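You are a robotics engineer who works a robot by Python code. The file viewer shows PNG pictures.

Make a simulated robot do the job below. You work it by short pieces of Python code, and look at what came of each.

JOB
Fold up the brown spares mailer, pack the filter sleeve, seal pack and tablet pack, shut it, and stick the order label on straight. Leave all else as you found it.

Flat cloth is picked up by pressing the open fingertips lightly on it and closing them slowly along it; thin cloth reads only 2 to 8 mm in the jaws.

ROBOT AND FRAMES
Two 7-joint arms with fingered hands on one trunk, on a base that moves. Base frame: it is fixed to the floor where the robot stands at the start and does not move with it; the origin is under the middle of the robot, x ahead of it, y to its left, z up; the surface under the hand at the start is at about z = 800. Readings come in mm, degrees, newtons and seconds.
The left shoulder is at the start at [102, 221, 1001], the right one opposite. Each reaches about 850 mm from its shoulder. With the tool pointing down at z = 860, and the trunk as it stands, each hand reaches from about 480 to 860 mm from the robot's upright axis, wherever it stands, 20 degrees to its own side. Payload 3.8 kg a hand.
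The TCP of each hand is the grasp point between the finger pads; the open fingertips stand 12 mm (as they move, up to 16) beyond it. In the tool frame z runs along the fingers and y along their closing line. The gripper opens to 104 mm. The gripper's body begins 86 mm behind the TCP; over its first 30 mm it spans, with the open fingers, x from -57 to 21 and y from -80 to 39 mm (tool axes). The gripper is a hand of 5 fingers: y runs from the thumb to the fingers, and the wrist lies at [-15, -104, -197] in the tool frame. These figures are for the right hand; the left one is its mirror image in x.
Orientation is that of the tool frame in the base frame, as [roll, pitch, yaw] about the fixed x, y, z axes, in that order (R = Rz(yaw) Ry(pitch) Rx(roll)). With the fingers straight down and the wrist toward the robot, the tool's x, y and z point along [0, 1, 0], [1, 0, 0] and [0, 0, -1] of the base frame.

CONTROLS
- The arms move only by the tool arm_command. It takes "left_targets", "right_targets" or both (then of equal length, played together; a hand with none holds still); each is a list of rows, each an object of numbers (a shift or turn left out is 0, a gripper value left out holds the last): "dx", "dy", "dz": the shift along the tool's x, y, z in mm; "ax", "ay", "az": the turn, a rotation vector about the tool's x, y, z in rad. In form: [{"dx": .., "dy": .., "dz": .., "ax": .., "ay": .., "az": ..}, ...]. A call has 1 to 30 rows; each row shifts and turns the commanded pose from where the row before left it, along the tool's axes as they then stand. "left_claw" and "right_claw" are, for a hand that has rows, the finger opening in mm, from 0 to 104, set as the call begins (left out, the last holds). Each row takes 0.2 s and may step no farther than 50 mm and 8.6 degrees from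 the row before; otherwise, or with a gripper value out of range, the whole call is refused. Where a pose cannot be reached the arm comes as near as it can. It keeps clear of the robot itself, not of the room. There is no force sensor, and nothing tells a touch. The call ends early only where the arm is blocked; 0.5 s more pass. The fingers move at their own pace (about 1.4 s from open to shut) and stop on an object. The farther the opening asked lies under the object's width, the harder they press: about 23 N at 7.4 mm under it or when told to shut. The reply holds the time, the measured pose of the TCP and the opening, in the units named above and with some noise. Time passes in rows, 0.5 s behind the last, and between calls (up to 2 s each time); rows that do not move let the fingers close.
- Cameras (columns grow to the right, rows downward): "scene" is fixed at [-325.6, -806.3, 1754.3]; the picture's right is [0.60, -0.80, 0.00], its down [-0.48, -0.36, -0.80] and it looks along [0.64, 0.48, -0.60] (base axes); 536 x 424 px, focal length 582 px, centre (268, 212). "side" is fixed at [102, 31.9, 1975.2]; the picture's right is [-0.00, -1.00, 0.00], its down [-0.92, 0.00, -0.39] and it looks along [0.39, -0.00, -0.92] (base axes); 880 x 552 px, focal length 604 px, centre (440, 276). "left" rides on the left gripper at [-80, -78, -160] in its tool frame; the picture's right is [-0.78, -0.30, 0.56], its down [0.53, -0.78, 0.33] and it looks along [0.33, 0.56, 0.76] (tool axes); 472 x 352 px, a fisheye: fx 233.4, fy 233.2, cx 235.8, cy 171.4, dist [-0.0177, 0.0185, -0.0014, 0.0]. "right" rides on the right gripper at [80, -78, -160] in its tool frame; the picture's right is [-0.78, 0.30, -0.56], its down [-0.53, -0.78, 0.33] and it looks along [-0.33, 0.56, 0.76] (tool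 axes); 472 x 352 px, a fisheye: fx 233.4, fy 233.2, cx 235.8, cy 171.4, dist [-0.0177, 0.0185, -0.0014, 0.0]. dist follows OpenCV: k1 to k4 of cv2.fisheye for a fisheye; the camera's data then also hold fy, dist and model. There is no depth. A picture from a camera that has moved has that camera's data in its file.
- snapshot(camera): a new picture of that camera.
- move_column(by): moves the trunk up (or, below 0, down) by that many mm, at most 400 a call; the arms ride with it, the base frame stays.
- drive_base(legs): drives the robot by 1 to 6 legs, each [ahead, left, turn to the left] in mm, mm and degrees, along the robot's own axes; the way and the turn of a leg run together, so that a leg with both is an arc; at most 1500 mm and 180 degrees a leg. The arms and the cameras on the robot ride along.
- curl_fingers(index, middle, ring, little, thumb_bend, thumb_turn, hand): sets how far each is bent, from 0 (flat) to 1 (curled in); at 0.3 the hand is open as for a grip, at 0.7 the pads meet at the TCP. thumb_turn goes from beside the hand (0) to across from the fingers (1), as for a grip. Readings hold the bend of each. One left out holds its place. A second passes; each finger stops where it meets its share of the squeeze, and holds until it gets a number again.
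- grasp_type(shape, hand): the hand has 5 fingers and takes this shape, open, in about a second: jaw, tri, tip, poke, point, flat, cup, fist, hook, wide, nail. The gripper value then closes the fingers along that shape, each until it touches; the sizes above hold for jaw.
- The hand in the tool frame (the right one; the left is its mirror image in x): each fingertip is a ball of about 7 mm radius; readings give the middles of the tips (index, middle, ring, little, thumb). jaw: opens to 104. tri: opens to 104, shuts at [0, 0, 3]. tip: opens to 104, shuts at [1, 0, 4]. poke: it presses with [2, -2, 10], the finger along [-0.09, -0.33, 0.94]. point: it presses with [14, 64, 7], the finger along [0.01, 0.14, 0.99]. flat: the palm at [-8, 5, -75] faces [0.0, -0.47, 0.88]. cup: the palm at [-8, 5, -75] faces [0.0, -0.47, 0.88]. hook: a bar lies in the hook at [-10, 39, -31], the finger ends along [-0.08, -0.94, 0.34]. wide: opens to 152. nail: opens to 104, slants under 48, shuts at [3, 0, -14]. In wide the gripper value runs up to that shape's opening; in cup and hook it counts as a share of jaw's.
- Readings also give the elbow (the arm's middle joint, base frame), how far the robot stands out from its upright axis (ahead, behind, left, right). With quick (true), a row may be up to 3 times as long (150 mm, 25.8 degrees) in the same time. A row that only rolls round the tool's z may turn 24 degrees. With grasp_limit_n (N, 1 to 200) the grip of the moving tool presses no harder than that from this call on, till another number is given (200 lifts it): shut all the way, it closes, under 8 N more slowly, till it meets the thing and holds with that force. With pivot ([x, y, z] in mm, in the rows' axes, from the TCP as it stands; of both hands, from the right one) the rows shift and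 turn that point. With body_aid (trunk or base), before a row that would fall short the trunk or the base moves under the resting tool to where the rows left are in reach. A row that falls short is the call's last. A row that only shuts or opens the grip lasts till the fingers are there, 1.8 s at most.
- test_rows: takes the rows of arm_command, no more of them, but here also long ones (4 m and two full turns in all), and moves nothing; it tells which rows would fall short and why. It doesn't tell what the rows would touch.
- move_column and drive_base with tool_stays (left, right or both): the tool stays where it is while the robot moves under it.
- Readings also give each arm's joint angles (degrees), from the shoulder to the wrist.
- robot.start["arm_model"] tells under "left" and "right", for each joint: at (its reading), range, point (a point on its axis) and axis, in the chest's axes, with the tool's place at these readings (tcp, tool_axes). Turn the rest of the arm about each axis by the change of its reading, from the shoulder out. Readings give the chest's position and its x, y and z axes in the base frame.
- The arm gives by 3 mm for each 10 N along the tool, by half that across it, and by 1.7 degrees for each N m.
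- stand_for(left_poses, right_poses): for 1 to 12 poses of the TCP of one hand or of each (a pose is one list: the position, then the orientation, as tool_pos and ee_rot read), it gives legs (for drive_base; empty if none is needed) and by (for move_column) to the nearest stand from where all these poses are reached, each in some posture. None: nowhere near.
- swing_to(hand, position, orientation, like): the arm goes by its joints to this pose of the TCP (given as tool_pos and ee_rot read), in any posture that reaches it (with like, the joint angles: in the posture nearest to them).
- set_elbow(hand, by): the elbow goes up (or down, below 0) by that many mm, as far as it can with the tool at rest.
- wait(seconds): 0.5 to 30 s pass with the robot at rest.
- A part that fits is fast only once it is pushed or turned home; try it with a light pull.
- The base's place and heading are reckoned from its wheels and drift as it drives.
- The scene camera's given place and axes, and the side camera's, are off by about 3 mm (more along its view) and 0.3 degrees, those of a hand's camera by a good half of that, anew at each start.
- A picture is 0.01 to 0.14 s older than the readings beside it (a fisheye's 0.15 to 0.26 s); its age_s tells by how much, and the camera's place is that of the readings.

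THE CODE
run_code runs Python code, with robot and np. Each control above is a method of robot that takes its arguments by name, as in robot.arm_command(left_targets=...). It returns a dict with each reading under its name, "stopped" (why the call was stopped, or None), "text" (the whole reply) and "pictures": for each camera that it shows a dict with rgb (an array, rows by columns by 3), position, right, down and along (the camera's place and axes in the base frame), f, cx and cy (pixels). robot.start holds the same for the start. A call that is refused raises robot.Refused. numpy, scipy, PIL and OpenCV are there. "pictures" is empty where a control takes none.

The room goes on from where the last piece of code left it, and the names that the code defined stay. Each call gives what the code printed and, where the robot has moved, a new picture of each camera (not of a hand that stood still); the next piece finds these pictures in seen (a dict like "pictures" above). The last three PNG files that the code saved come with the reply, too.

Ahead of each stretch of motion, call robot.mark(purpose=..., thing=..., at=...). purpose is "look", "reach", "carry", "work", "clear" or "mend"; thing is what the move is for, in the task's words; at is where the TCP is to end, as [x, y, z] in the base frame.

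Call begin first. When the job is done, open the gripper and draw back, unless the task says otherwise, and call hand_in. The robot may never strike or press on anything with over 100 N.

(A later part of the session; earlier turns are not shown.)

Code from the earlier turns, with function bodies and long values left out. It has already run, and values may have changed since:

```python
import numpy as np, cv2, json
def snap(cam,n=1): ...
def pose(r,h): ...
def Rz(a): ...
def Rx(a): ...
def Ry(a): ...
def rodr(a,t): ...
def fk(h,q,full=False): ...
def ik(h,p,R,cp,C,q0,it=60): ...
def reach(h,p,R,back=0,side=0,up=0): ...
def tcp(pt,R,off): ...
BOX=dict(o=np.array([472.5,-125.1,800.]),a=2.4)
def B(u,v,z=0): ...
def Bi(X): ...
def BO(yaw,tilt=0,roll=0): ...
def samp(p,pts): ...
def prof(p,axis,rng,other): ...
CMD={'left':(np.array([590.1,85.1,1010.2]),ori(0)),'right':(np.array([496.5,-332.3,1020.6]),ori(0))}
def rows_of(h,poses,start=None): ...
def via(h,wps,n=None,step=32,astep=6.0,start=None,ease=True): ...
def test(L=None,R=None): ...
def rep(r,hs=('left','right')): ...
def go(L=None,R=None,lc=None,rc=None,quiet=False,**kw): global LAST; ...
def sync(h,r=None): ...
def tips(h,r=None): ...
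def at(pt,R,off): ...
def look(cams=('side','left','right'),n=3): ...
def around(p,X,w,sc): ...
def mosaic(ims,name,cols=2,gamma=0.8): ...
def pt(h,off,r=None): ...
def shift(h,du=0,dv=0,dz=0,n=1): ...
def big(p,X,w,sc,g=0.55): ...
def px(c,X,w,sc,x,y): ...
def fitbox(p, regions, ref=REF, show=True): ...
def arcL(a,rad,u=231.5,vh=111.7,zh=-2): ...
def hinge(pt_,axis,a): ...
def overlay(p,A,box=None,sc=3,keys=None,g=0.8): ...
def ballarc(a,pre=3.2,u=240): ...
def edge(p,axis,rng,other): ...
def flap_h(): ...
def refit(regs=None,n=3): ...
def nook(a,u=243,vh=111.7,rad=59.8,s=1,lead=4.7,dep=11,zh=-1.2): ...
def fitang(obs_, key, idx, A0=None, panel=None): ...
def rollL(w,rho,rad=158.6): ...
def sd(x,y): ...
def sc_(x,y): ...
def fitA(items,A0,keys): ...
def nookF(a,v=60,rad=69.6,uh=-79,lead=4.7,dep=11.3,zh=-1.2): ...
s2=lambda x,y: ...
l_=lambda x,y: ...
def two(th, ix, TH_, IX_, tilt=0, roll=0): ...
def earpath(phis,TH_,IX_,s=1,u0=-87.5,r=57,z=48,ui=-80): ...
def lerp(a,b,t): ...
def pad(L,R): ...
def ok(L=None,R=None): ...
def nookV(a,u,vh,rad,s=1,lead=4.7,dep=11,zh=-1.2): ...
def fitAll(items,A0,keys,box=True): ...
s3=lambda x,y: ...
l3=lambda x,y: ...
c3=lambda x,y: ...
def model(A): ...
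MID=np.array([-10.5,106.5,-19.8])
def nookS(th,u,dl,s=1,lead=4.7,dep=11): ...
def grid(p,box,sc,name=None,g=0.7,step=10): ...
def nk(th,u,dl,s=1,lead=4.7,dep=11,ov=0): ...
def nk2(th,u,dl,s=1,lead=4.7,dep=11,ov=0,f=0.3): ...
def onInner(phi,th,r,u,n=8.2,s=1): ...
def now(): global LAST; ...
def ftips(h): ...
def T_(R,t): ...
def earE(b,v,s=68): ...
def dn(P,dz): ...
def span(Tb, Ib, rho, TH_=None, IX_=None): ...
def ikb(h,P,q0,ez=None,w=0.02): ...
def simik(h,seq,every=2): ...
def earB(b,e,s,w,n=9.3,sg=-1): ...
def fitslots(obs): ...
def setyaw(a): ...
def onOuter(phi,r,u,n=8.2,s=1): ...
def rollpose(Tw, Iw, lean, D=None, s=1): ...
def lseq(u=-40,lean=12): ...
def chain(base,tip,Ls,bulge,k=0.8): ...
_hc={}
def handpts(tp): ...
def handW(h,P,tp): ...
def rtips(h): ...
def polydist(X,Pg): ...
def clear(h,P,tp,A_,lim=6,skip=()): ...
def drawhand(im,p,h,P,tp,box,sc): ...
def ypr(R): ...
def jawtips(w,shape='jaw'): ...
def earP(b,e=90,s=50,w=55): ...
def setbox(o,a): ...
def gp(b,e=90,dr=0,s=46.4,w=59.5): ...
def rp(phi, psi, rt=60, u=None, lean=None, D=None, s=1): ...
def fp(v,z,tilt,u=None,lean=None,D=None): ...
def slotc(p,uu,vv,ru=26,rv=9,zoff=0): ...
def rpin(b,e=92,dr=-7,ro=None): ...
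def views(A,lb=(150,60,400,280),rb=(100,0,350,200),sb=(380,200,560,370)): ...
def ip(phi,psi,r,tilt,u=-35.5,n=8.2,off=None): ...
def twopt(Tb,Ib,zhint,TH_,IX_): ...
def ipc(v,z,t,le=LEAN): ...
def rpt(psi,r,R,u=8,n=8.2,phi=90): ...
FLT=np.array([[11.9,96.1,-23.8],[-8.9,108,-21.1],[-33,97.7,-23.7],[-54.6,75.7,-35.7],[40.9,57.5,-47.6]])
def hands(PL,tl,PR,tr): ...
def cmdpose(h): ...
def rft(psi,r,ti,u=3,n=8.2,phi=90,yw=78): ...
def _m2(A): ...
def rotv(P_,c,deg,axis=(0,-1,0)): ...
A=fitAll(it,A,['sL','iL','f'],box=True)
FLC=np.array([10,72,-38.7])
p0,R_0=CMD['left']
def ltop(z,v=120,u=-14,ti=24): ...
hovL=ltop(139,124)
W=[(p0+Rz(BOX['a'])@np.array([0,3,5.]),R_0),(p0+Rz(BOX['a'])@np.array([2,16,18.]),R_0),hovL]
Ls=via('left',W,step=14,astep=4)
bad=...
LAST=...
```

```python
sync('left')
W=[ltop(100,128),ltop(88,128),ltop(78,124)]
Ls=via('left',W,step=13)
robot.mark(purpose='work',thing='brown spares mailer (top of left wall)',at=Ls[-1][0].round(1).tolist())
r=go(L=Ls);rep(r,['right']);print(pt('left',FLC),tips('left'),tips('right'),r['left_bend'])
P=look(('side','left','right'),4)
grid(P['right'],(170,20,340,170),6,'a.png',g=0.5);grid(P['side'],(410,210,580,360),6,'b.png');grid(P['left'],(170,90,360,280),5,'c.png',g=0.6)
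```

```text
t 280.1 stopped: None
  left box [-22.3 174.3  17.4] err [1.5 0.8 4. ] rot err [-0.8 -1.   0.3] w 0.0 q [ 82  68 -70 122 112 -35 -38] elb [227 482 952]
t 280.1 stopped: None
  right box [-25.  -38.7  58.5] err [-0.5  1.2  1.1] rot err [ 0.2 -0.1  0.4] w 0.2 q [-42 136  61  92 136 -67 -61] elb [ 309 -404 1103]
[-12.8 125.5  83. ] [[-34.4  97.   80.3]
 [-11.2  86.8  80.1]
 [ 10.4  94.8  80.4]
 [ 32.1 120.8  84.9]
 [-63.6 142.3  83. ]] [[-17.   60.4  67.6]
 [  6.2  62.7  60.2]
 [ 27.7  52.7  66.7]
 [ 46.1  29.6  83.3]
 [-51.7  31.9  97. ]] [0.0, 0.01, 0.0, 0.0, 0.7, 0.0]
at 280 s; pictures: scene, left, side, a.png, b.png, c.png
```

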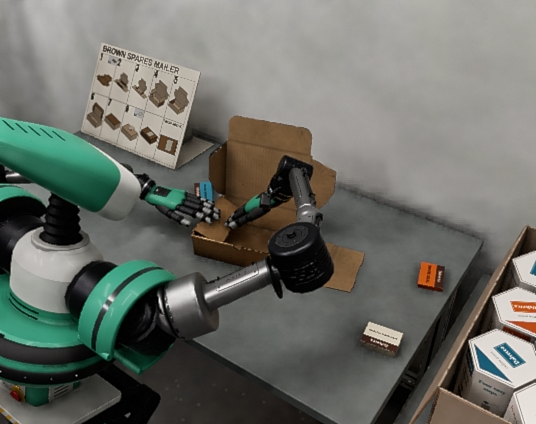

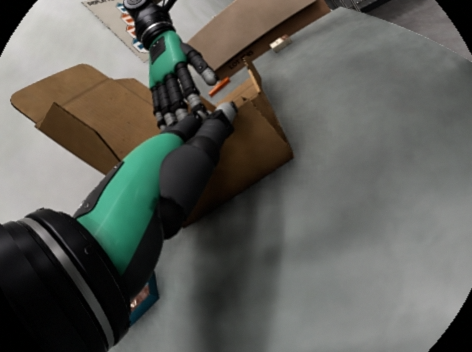

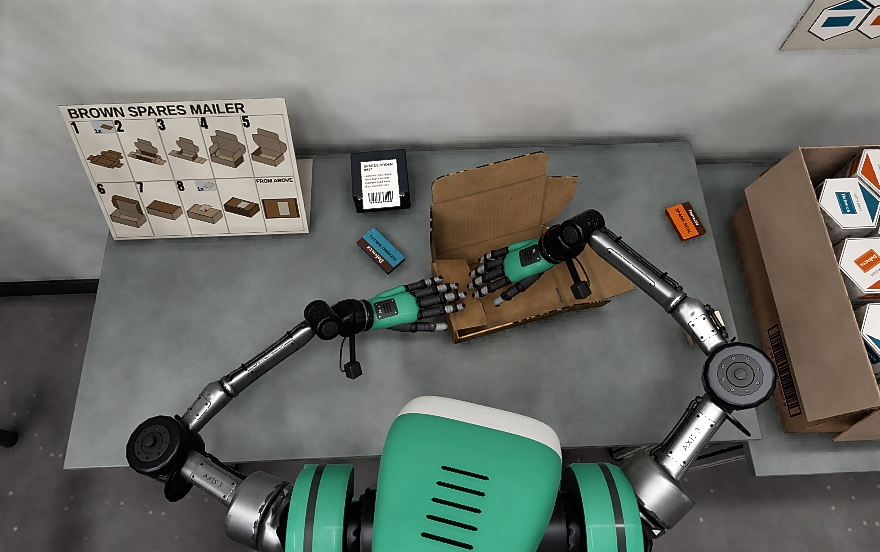

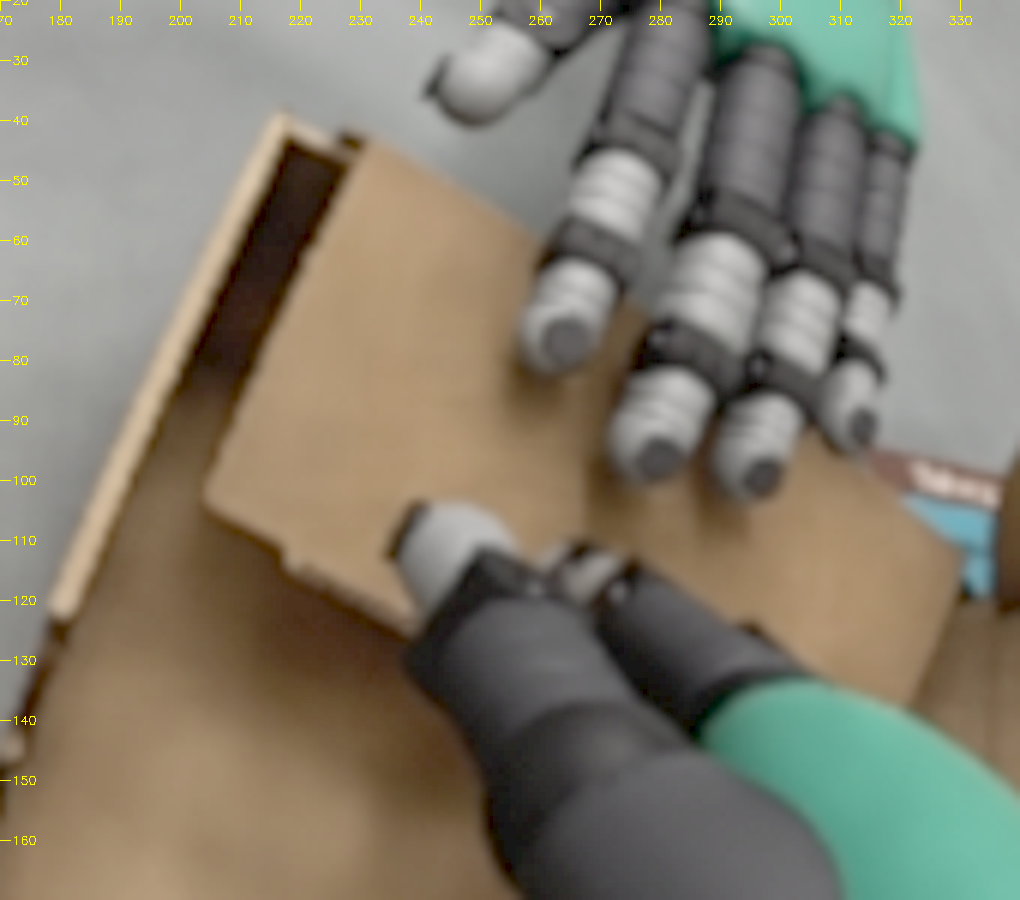

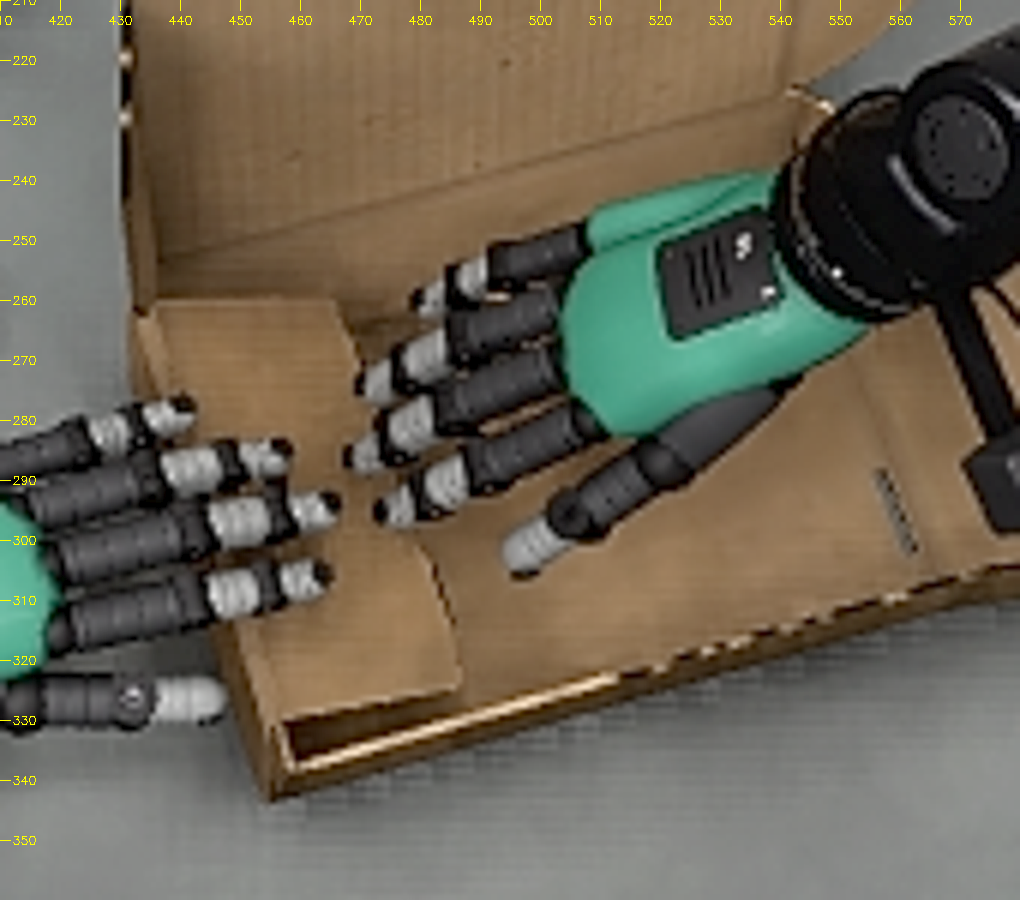

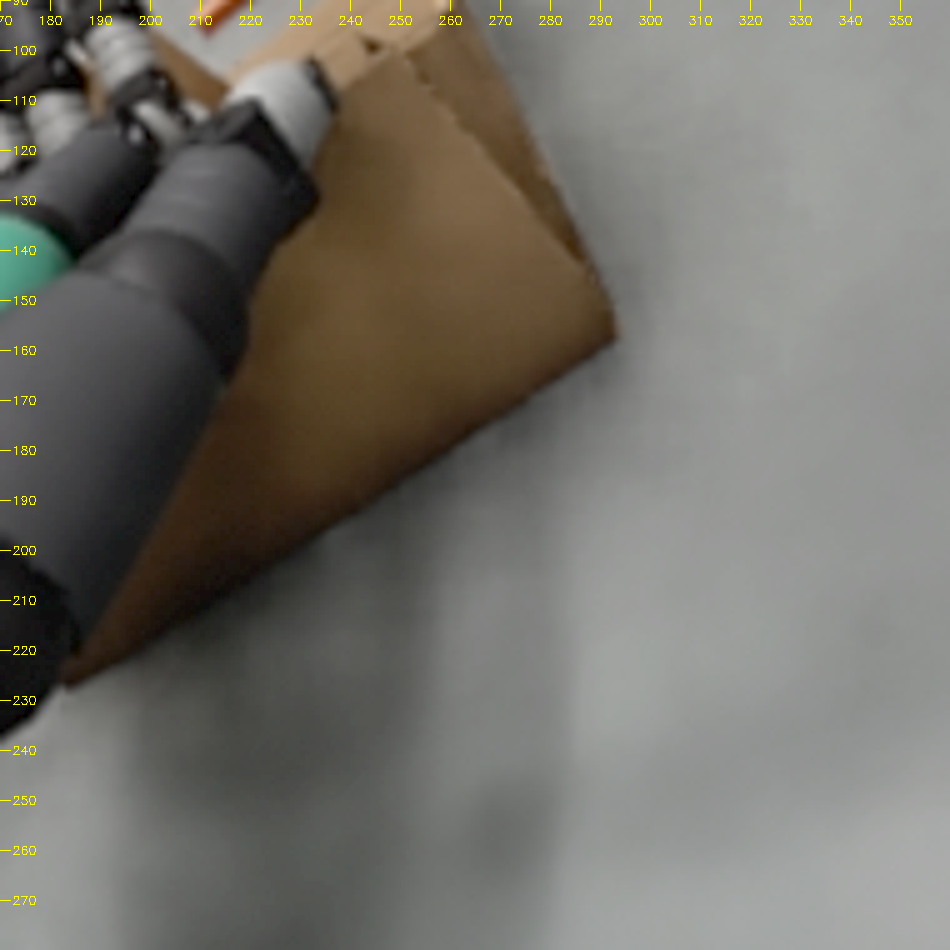

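```python
Rs=[rft(ps,55,ti,u=7,yw=77) for ps,ti in ((212,-8),(221,-6),(231,-3),(240,-1))]
Ls=[ltop(75,123),ltop(73,122)]
print([clear('right',Pq,FLT,A,8,skip=('iL',)) for Pq in Rs])
robot.mark(purpose='work',thing='brown spares mailer (left inner wall)',at=rft(270,55,5,u=7,yw=77)[0].round(1).tolist())
r=go(Ls,Rs);print(pt('left',FLC),tips('right'),Bi(CMD['right'][0]+CMD['right'][1]@MID),r['right_bend'])
P=look(('side','left','right'),4)
grid(P['right'],(170,20,340,170),6,'a.png',g=0.5);grid(P['side'],(410,210,580,360),6,'b.png')
```

```text
[[], [], [], []]
t 281.4 stopped: None
  left box [-24.2 172.6  12. ] err [-0.3  0.5  3.6] rot err [-0.8 -0.9  0.2] w 96.1 q [ 81  68 -70 122 112 -35 -39] elb [228 484 947]
  right box [-26.4 -22.3  17. ] err [ 1.5 -1.8  4.4] rot err [ 1.7 -0.3  0.2] w 0.2 q [-49 132  62  95 139 -58 -66] elb [ 303 -421 1071]
[-14.7 123.7  77.6] [[-17.1  73.9  42.2]
 [  8.6  82.5  42.4]
 [ 27.4  65.4  41.8]
 [ 44.7  39.5  55.1]
 [-53.5  41.8  65.3]] [ 7.  81.6 30.6] [0.0, 0.0, 0.0, 0.0, 0.7, 0.0]
at 281 s; pictures: scene, right, left, side, a.png, b.png
```

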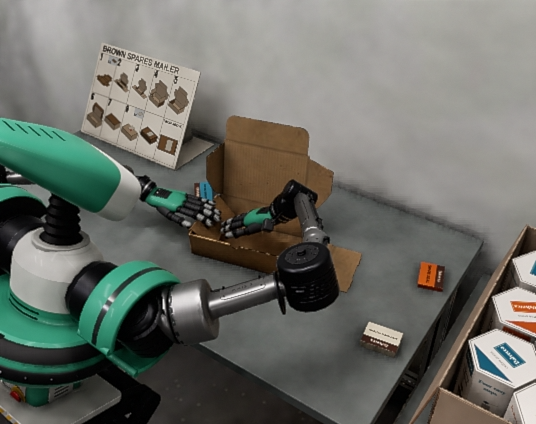

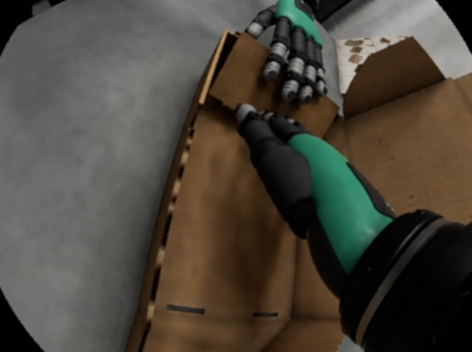

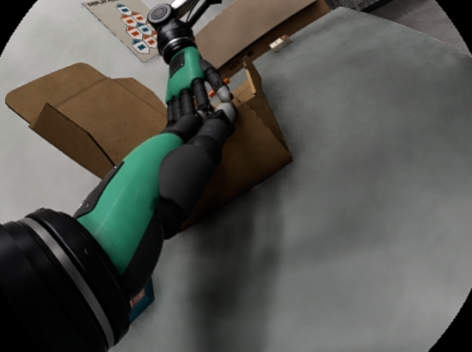

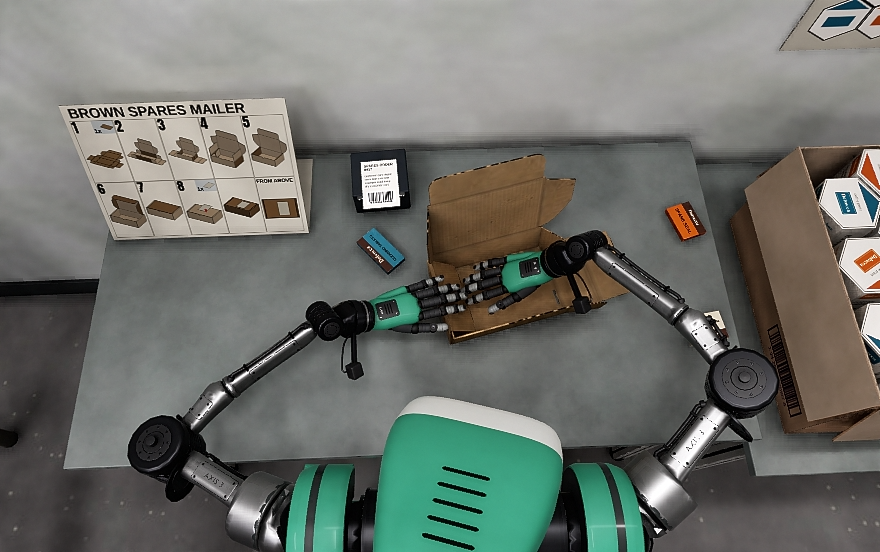

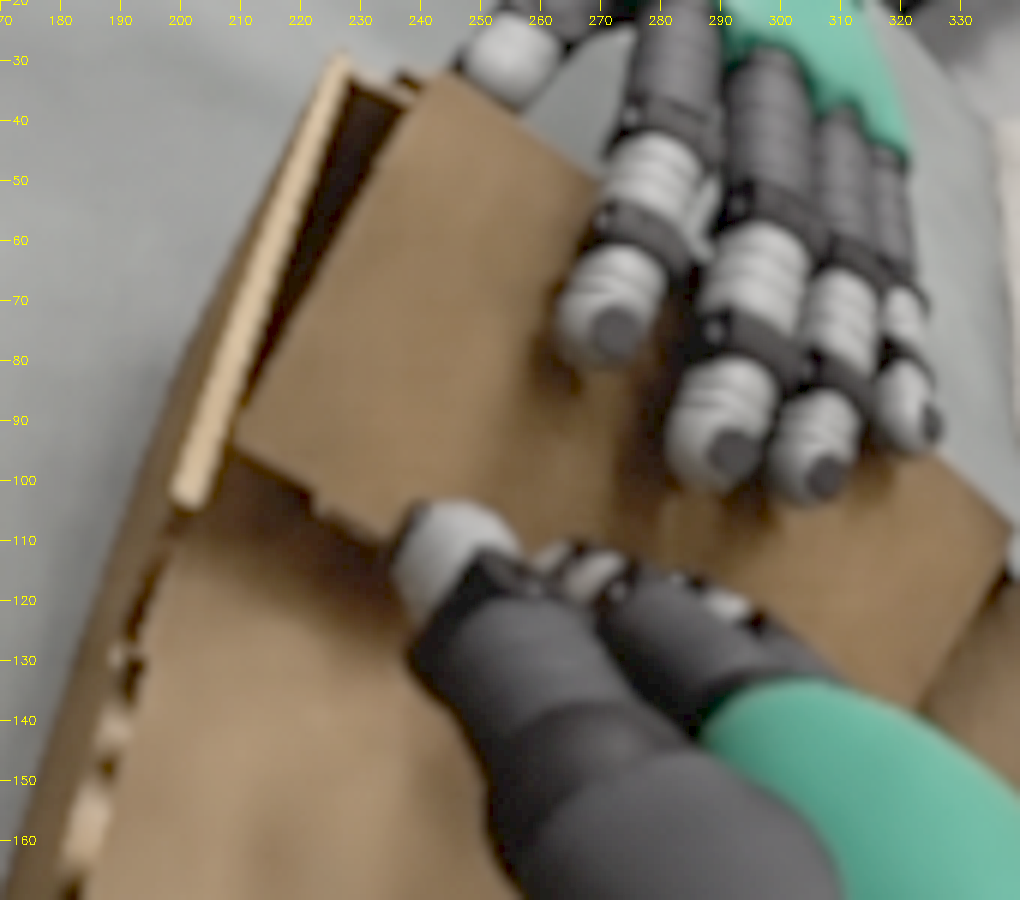

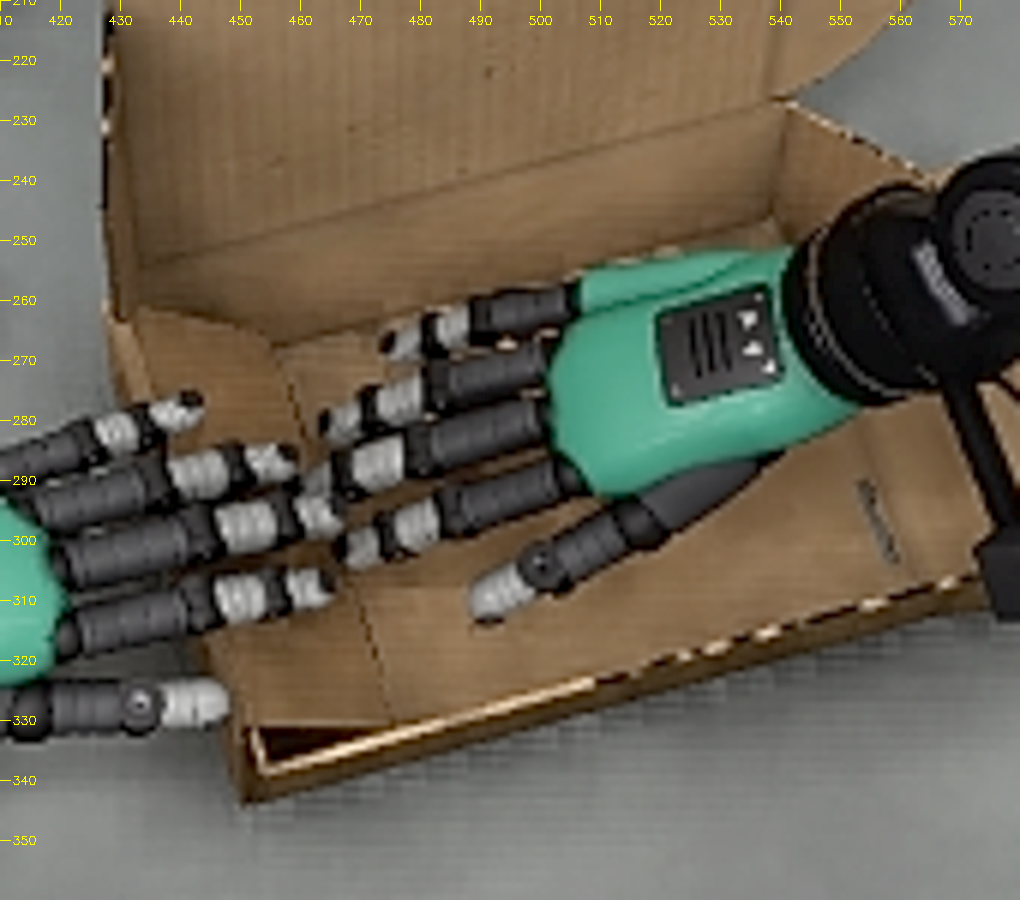

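```python
print(LAST['left_fingertips'],tips('left'),LAST['right_fingertips'])
it=[((P['side'],451.2,344),'sL',0),((P['side'],450,331.5),'sL',1),((P['side'],455.5,267),'iL',2),((P['side'],475.5,331),'iL',1),((P['side'],454,338.5),'f',2),((P['side'],427.7,263.5),'sL',2),((P['side'],540,226.7),'b',1),((P['side'],538,247),'b',0),
((P['right'],236,32.5),'sL',1),((P['right'],208,94),'iL',1),((P['right'],226.5,29.5),'f',2),((P['side'],556.3,296.5),'slotRc',0),((P['right'],186,309),'slotRc',0),((P['right'],265,314.5),'slotRc',1)]
A=fitAll(it,A,['sL','iL','f','b'],box=True)
print(tips('left'),tips('right'),pt('left',FLC))
overlay(P['right'],A,(180,10,350,150),6,g=0.5).save('a.png');overlay(P['left'],A,(170,60,330,240),6,g=0.6).save('b.png');grid(snap('scene',6),(160,170,290,270),8,'c.png',g=0.6)
```

```text
[[-11.7, 95.3, -24.0], [11.4, 105.8, -19.7], [32.8, 97.5, -24.1], [55.8, 80.3, -41.7], [-39.9, 57.1, -46.2]] [[-36.3  96.3  73.9]
 [-13.1  85.1  74.7]
 [  8.2  94.5  75.4]
 [ 31.1 117.6  84.3]
 [-64.6 140.2  77.6]] [[12.1, 96.1, -24.1], [-11.1, 110.2, -24.0], [-33.2, 97.7, -23.4], [-55.9, 76.4, -36.8], [40.3, 57.1, -47.9]]
{'o': array([556.8, -85.2, 800. ]), 'a': np.float64(15.948668355311222)} {'dL': 76, 'b': 81.3, 'l': -3, 'f': 81.3, 'efL': 90, 'efR': -8, 'ebL': 90, 'iL': 135.8, 'sL': 88.5, 'ebR': 49.0} res [-1.1  1.  -0.3  2.9 -0.7 -1.5  0.6 -0.  -0.5  0.3 -0.6 -2.8  0.9 -0.3 -0.5 -0.6  0.7 -2.  -1.5  1.3  0.5 -1.7 -0.8  0.8 -0.4  1.2  0.9  0.6]
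[[-35.3  87.3  73.9]
 [-12.   76.3  74.7]
 [  9.3  86.1  75.4]
 [ 31.7 109.6  84.3]
 [-64.3 130.7  77.6]] [[-15.8  65.1  42.2]
 [  9.8  74.1  42.4]
 [ 28.9  57.3  41.8]
 [ 46.5  31.6  55.1]
 [-51.7  32.5  65.3]] [-14.1 115.   77.6]
at 281 s; pictures: a.png, b.png, c.png
```

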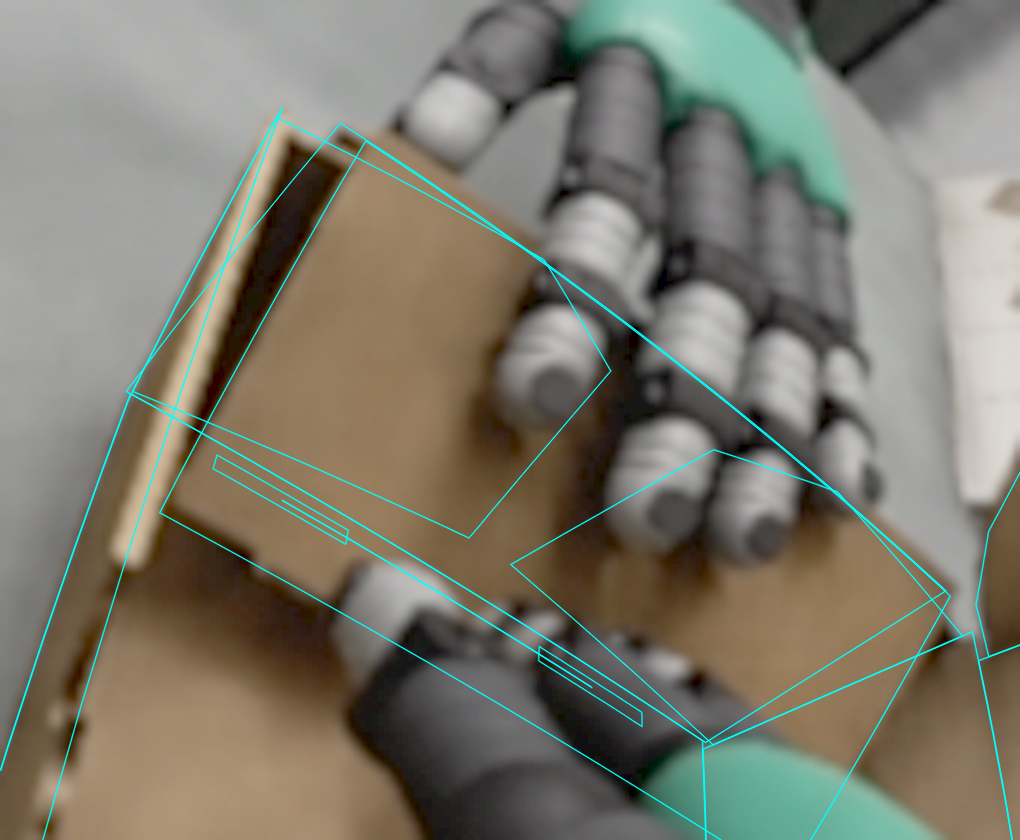

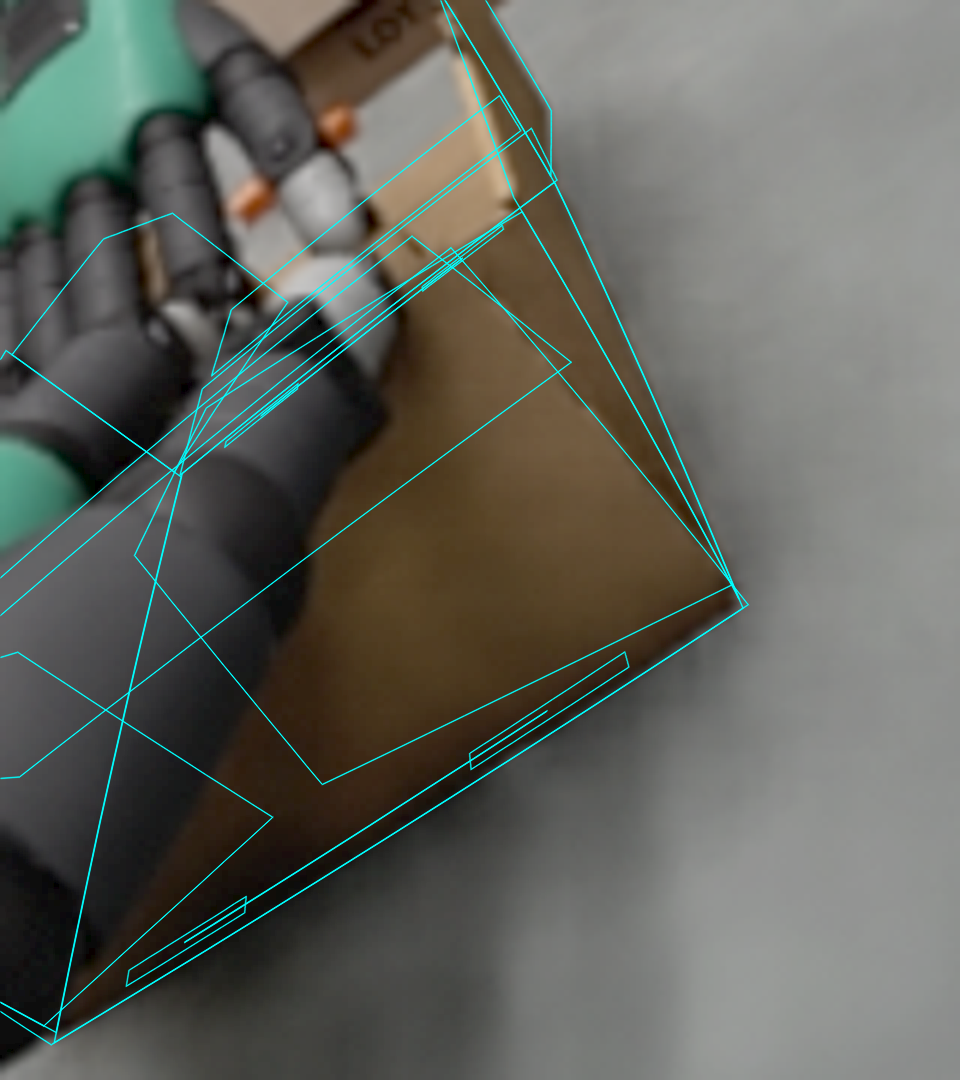

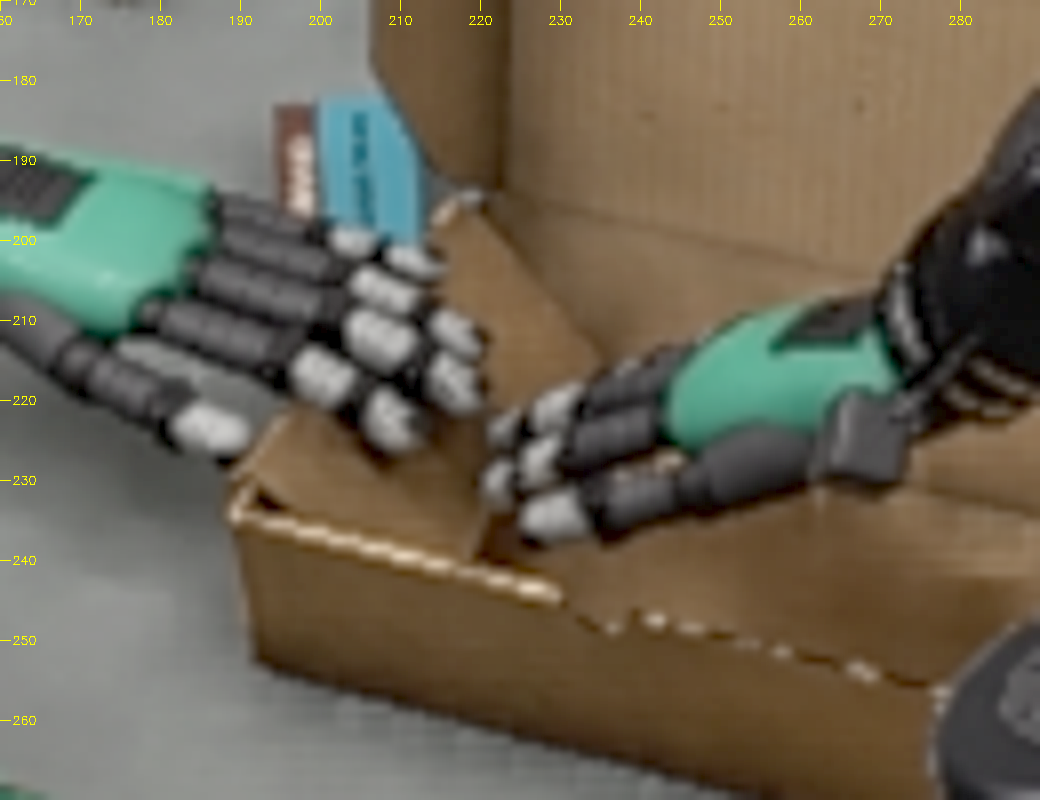

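```python
MCP=np.array([[8,14,-80],[-11,18,-79],[-29,15,-81],[-45,8,-87.]]);_hc.clear()
c=Bi(CMD['left'][0]+CMD['left'][1]@FLC);print(c)
Ls=[ltop(z,v,u=c[0]) for z,v in ((69,c[1]),(65,c[1]-1),(62,c[1]-2))]
Rs=[CMD['right'],CMD['right'],rft(235,56,-2,u=7,yw=77),rft(243,55,0,u=7,yw=77),rft(250,55,2,u=7,yw=77)]
r=go(Ls,Rs);print(pt('left',FLC),r['left_fingertips'],tips('right'),Bi(CMD['right'][0]+CMD['right'][1]@MID),r['right_fingertips'])
P=look(('side','left','right'),4)
overlay(P['right'],dict(A,iL=155),(180,10,350,150),6,g=0.5).save('a.png');grid(P['side'],(410,210,580,360),6,'b.png')
```

```text
[-13.4 113.2  73. ]
t 282.9 stopped: None
  left box [-25.1 160.3   9.6] err [-1.4 -1.4 12.2] rot err [-2.4 -1.3  0.2] w 96.1 q [ 79  67 -69 121 115 -34 -44] elb [227 480 945]
  right box [-25.3 -16.4   9.5] err [ 3.1 -4.6  8.4] rot err [ 3.5 -0.7 -0.7] w 0.2 q [-52 130  63  97 140 -53 -67] elb [ 302 -426 1061]
[-15.6 113.4  76.6] [[-11.2, 96.1, -25.6], [11.0, 106.1, -18.9], [32.1, 97.5, -24.4], [55.3, 77.7, -40.3], [-41.3, 55.6, -47.3]] [[-15.4  77.3  42.5]
 [ 11.   81.9  39.5]
 [ 29.   68.2  42.7]
 [ 45.5  41.   54.3]
 [-52.9  44.2  62. ]] [ 7.  89.6 24.6] [[12.1, 96.1, -24.1], [-12.4, 106.5, -19.7], [-33.2, 97.7, -23.4], [-55.9, 76.4, -36.8], [40.3, 57.1, -47.9]]
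at 283 s; pictures: scene, right, left, side, a.png, b.png
```

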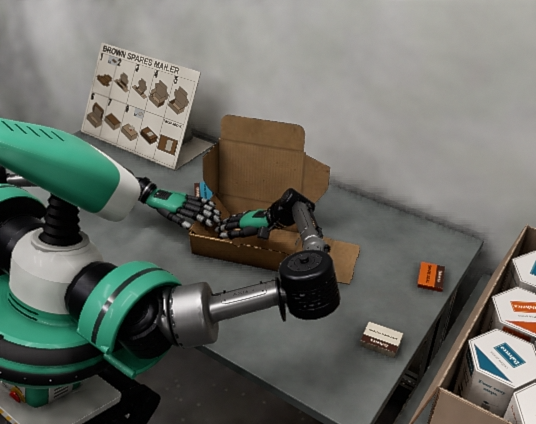

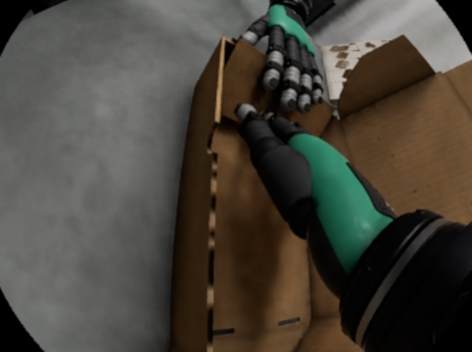

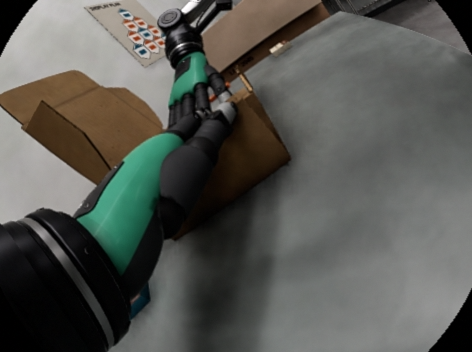

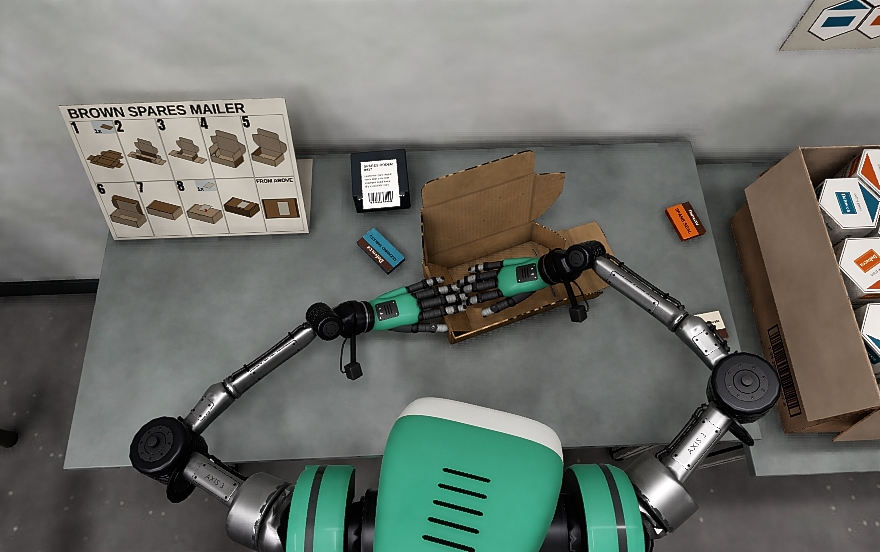

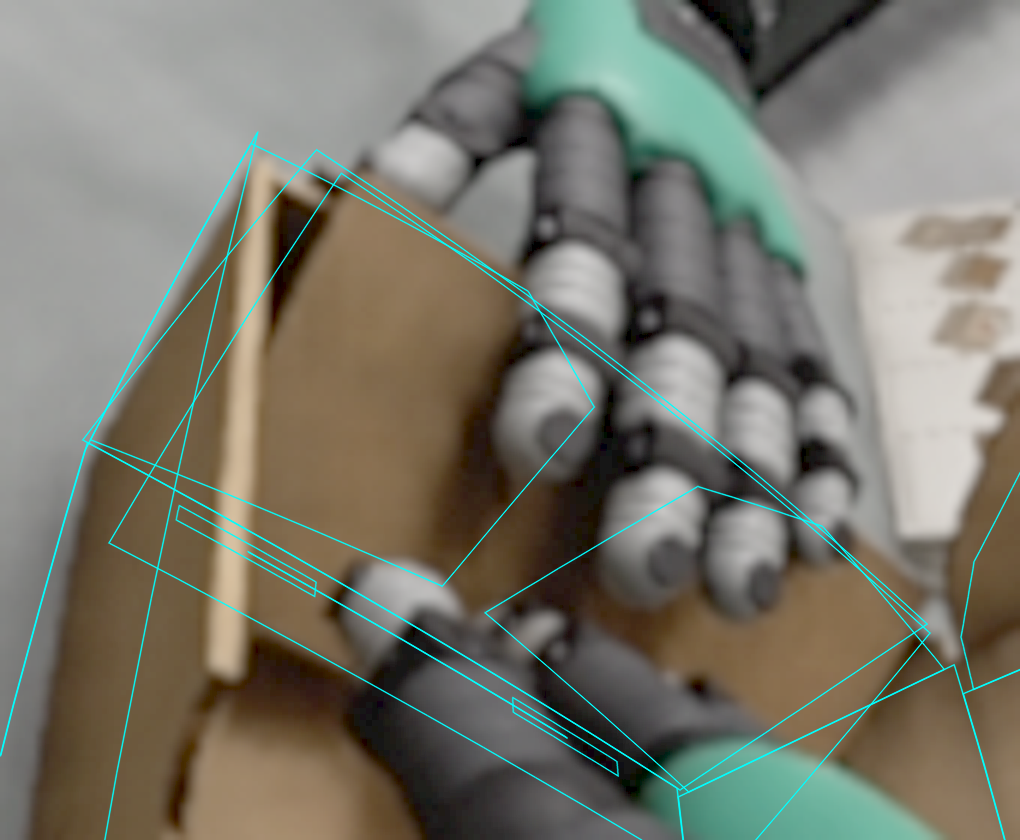

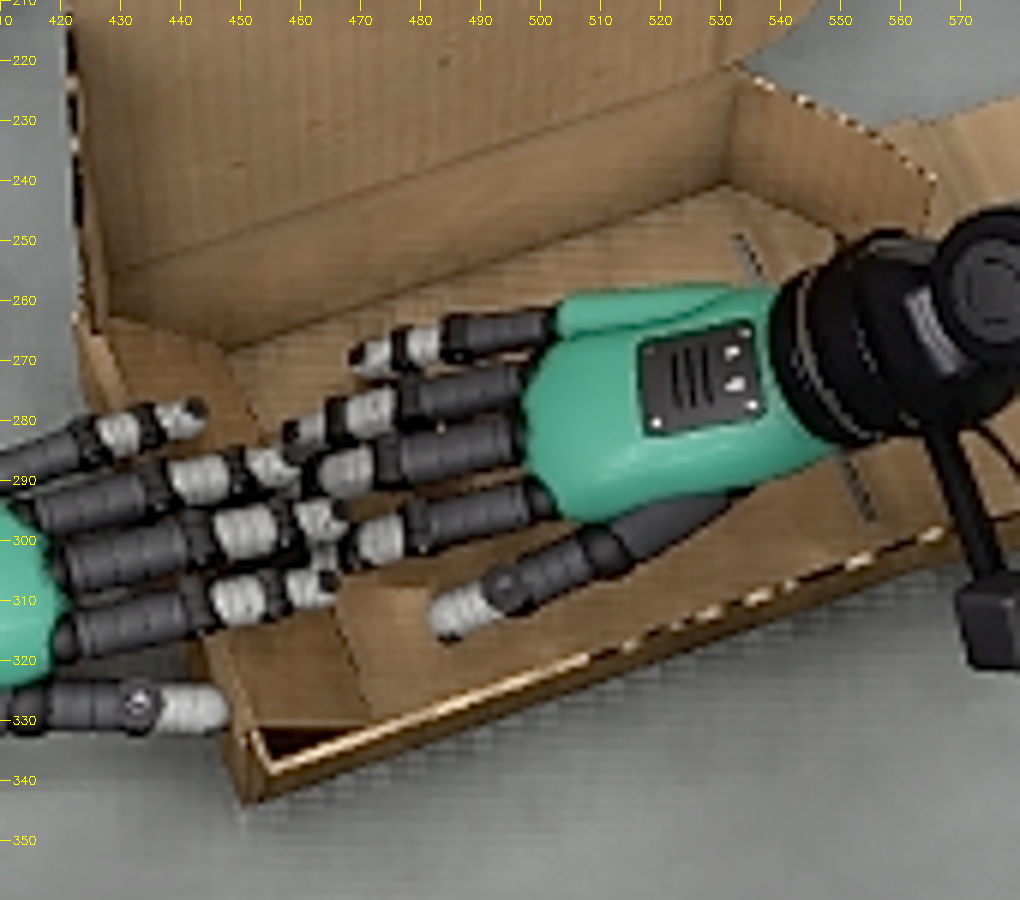

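```python
it=[((P['side'],451,344),'sL',0),((P['side'],448,267.5),'iL',2),((P['side'],471.5,330.7),'iL',1),((P['side'],455.3,338),'f',2),((P['side'],422.7,264),'sL',2),((P['side'],533,221),'b',1),((P['side'],531,240.5),'b',0),
((P['right'],233,38.5),'sL',1),((P['right'],224,36.5),'f',2),((P['right'],289,321.5),'slotRc',1)]
P4=P['left'];grid(P4,(160,70,310,250),6,'a.png',g=0.6)
A=fitAll(it,A,['sL','iL','f','b'],box=True)
print(tips('left'),tips('right'),pt('left',FLC),ypr(CMD['left'][1]),ypr(CMD['right'][1]),Bi(CMD['right'][0]+CMD['right'][1]@MID),Bi(CMD['left'][0]+CMD['left'][1]@FLC))
overlay(P['left'],A,(160,70,310,250),6,g=0.6,keys=['sL','iL','f','b']).save('b.png')
print(clear('left',pose(LAST,'left'),rtips('left'),A,3),clear('right',pose(LAST,'right'),rtips('right'),A,5),hands(pose(LAST,'left'),rtips('left'),pose(LAST,'right'),rtips('right')))
```

```text
{'o': array([564.7, -78.8, 800. ]), 'a': np.float64(20.074845888128227)} {'dL': 76, 'b': 82.4, 'l': -3, 'f': 81.8, 'efL': 90, 'efR': -8, 'ebL': 90, 'iL': 143.8, 'sL': 89.8, 'ebR': 49.0} res [-0.1  0.4 -1.1 -0.1  1.2  0.3 -0.7 -0.4  0.6 -2.5  0.3 -0.2 -0.7 -0.1  0.  -1.7  0.1 -2.6  1.1  1.5]
[[-40.   85.   75.5]
 [-18.6  71.5  74.3]
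 [  3.1  80.2  75.5]
 [ 27.9 103.5  81.1]
 [-66.9 132.8  76.4]] [[-19.4  74.9  42.5]
 [  7.3  77.6  39.5]
 [ 24.2  62.6  42.7]
 [ 38.7  34.3  54.3]
 [-59.2  44.5  62. ]] [-17.  110.9  76.6] [-94.1  24.   -0. ] [72.9  2.   0. ] [ 3.8 85.5 24.6] [-15.  108.6  62. ]
[(-4.7, 'iL', 'ix2'), (-4.6, 'efL', 'ix2'), (-4.2, 'iL', 'mi2'), (-4.0, 'iL', 'ri2'), (-2.3, 'sL', 'ix2'), (-1.7, 'sL', 'mi2'), (-1.6, 'iL', 'ixT'), (-1.1, 'sL', 'ri2'), (-0.7, 'iL', 'liT'), (0.0, 'sL', 'mi1'), (1.8, 'efL', 'ixT'), (1.9, 'sL', 'liT'), (2.1, 'iL', 'riT'), (2.2, 'sL', 'li2'), (2.2, 'sL', 'thT')] [(2.4, 'iL', 'miT')] 11.0
at 283 s; pictures: a.png, b.png
```

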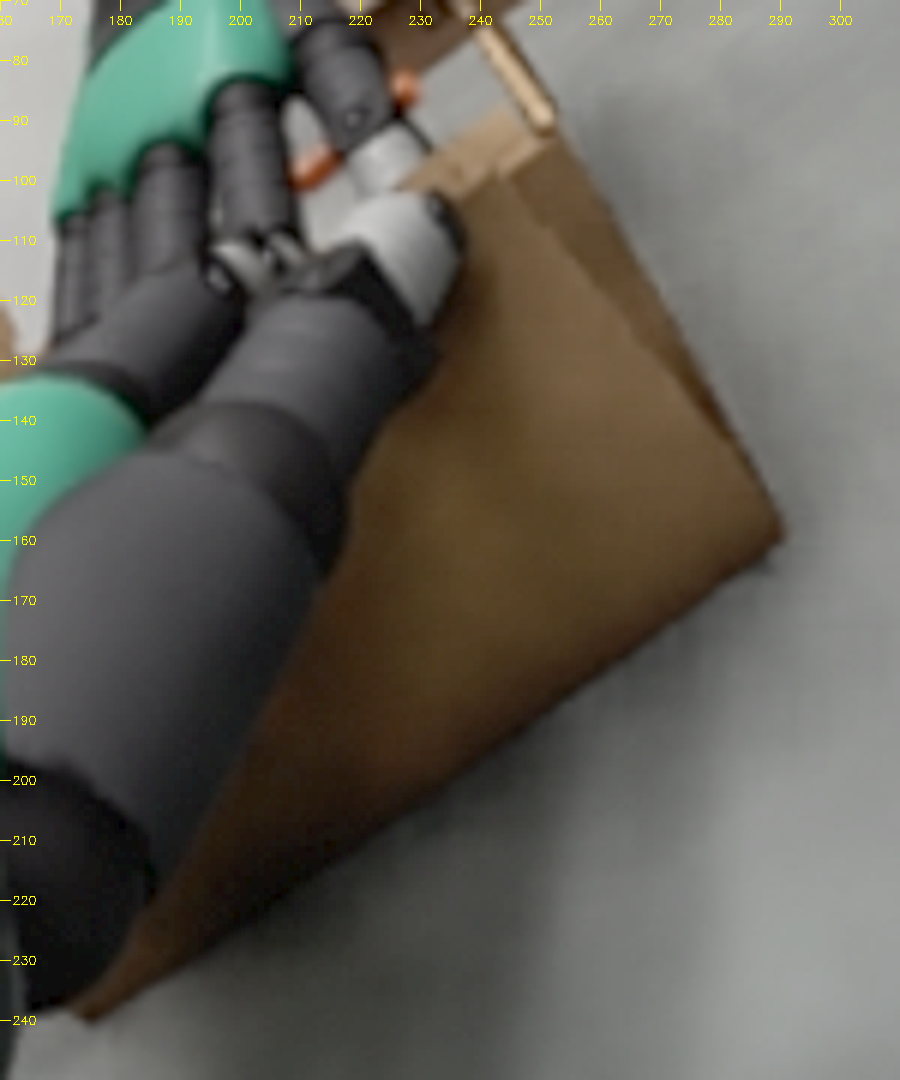

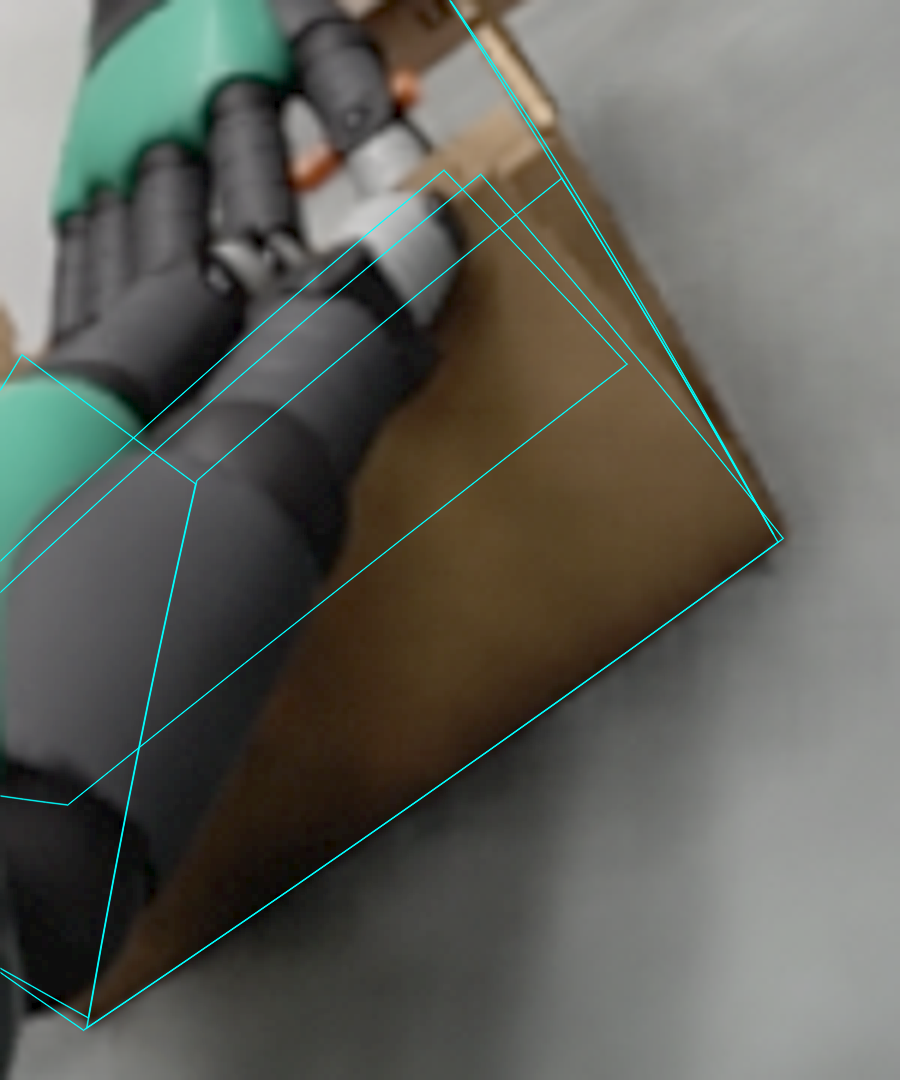

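```python
cp=np.array([10,62,-36.])
print(pt('left',cp))
c=Bi(CMD['left'][0]+CMD['left'][1]@cp)
Ls=[]
for d,dv,dz in ((5,-0.5,-0.5),(10,-1.5,-1),(15,-2.5,-2)):
    Pq=rotv(CMD['left'],c,d,axis=(-1,0,0));Ls.append((Pq[0]+Rz(BOX['a'])@np.array([0,dv,dz]),Pq[1]))
print(ypr(Ls[-1][1]),ikb('left',Ls[-1],LAST['left_joint angles']),clear('left',(Ls[-1][0]+[0,0,14],Ls[-1][1]),rtips('left'),A,3))
def rmid(v,z,ti,u=2,yw=71): return at(B(u,v,z),BO(yw,ti,0),MID)
Rs=[CMD['right'],CMD['right'],rmid(88,23,3,3),rmid(91,21.5,4.5),rmid(94,20,6,1)]
r=go(Ls,Rs);print(pt('left',cp),r['left_fingertips'],tips('right'),r['right_fingertips'])
P=look(('side','left','right'),4)
overlay(P['right'],dict(A,iL=150),(180,10,350,150),6,g=0.5).save('a.png');grid(P['side'],(410,210,580,360),6,'b.png')
```

```text
[-16.4 118.6  69.7]
[-94.8  39.    1.4] (array([ 59.6,  63.3, -57.3, 116.6, 130.5, -28.3, -68.9]), np.float64(0.016376940018326944), array([212. , 470. , 899.1])) [(-7.3, 'iL', 'ix2'), (-6.7, 'iL', 'mi2'), (-6.6, 'efL', 'ix2'), (-6.6, 'iL', 'ri2'), (-5.6, 'sL', 'ix2'), (-5.0, 'sL', 'mi1'), (-5.0, 'sL', 'mi2'), (-4.8, 'sL', 'ri2'), (-3.6, 'iL', 'liT'), (-2.5, 'sL', 'li2'), (-2.5, 'sL', 'liT'), (-1.7, 'sL', 'thT'), (-1.4, 'sL', 'ri1'), (-0.8, 'iL', 'mi1'), (-0.7, 'iL', 'li2'), (-0.6, 'ebL', 'li2'), (-0.6, 'ebL', 'liT'), (-0.0, 'iL', 'ixT'), (1.3, 'efL', 'thT'), (1.5, 'sL', 'ix1'), (2.1, 'efL', 'mi2'), (2.9, 'efL', 'mi1')]
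t 284.4 stopped: None
  left box [-20.8 141.6   2.7] err [ 0.   1.5 16.4] rot err [-1.8 -2.1  0.4] w 96.1 q [ 62  66 -60 118 137 -26 -74] elb [212 478 908]
  right box [-41.2  -8.1  -0.7] err [ 3.9 -6.3 10.1] rot err [ 4.2 -1.1 -1.7] w 0.2 q [-54 127  64 101 142 -48 -68] elb [ 293 -440 1046]
[-15.3 118.4  71. ] [[-11.1, 93.0, -22.1], [11.2, 106.6, -20.5], [33.3, 99.0, -26.9], [56.2, 76.9, -38.4], [-40.8, 57.3, -46.7]] [[-21.2  81.   39.8]
 [  7.   81.4  38.6]
 [ 21.7  66.5  40.3]
 [ 34.5  36.7  50.1]
 [-63.   51.2  55.8]] [[12.1, 96.1, -24.1], [-14.1, 106.1, -20.6], [-33.2, 97.7, -23.4], [-55.9, 76.4, -36.8], [40.3, 57.1, -47.9]]
at 284 s; pictures: scene, right, left, side, a.png, b.png
```

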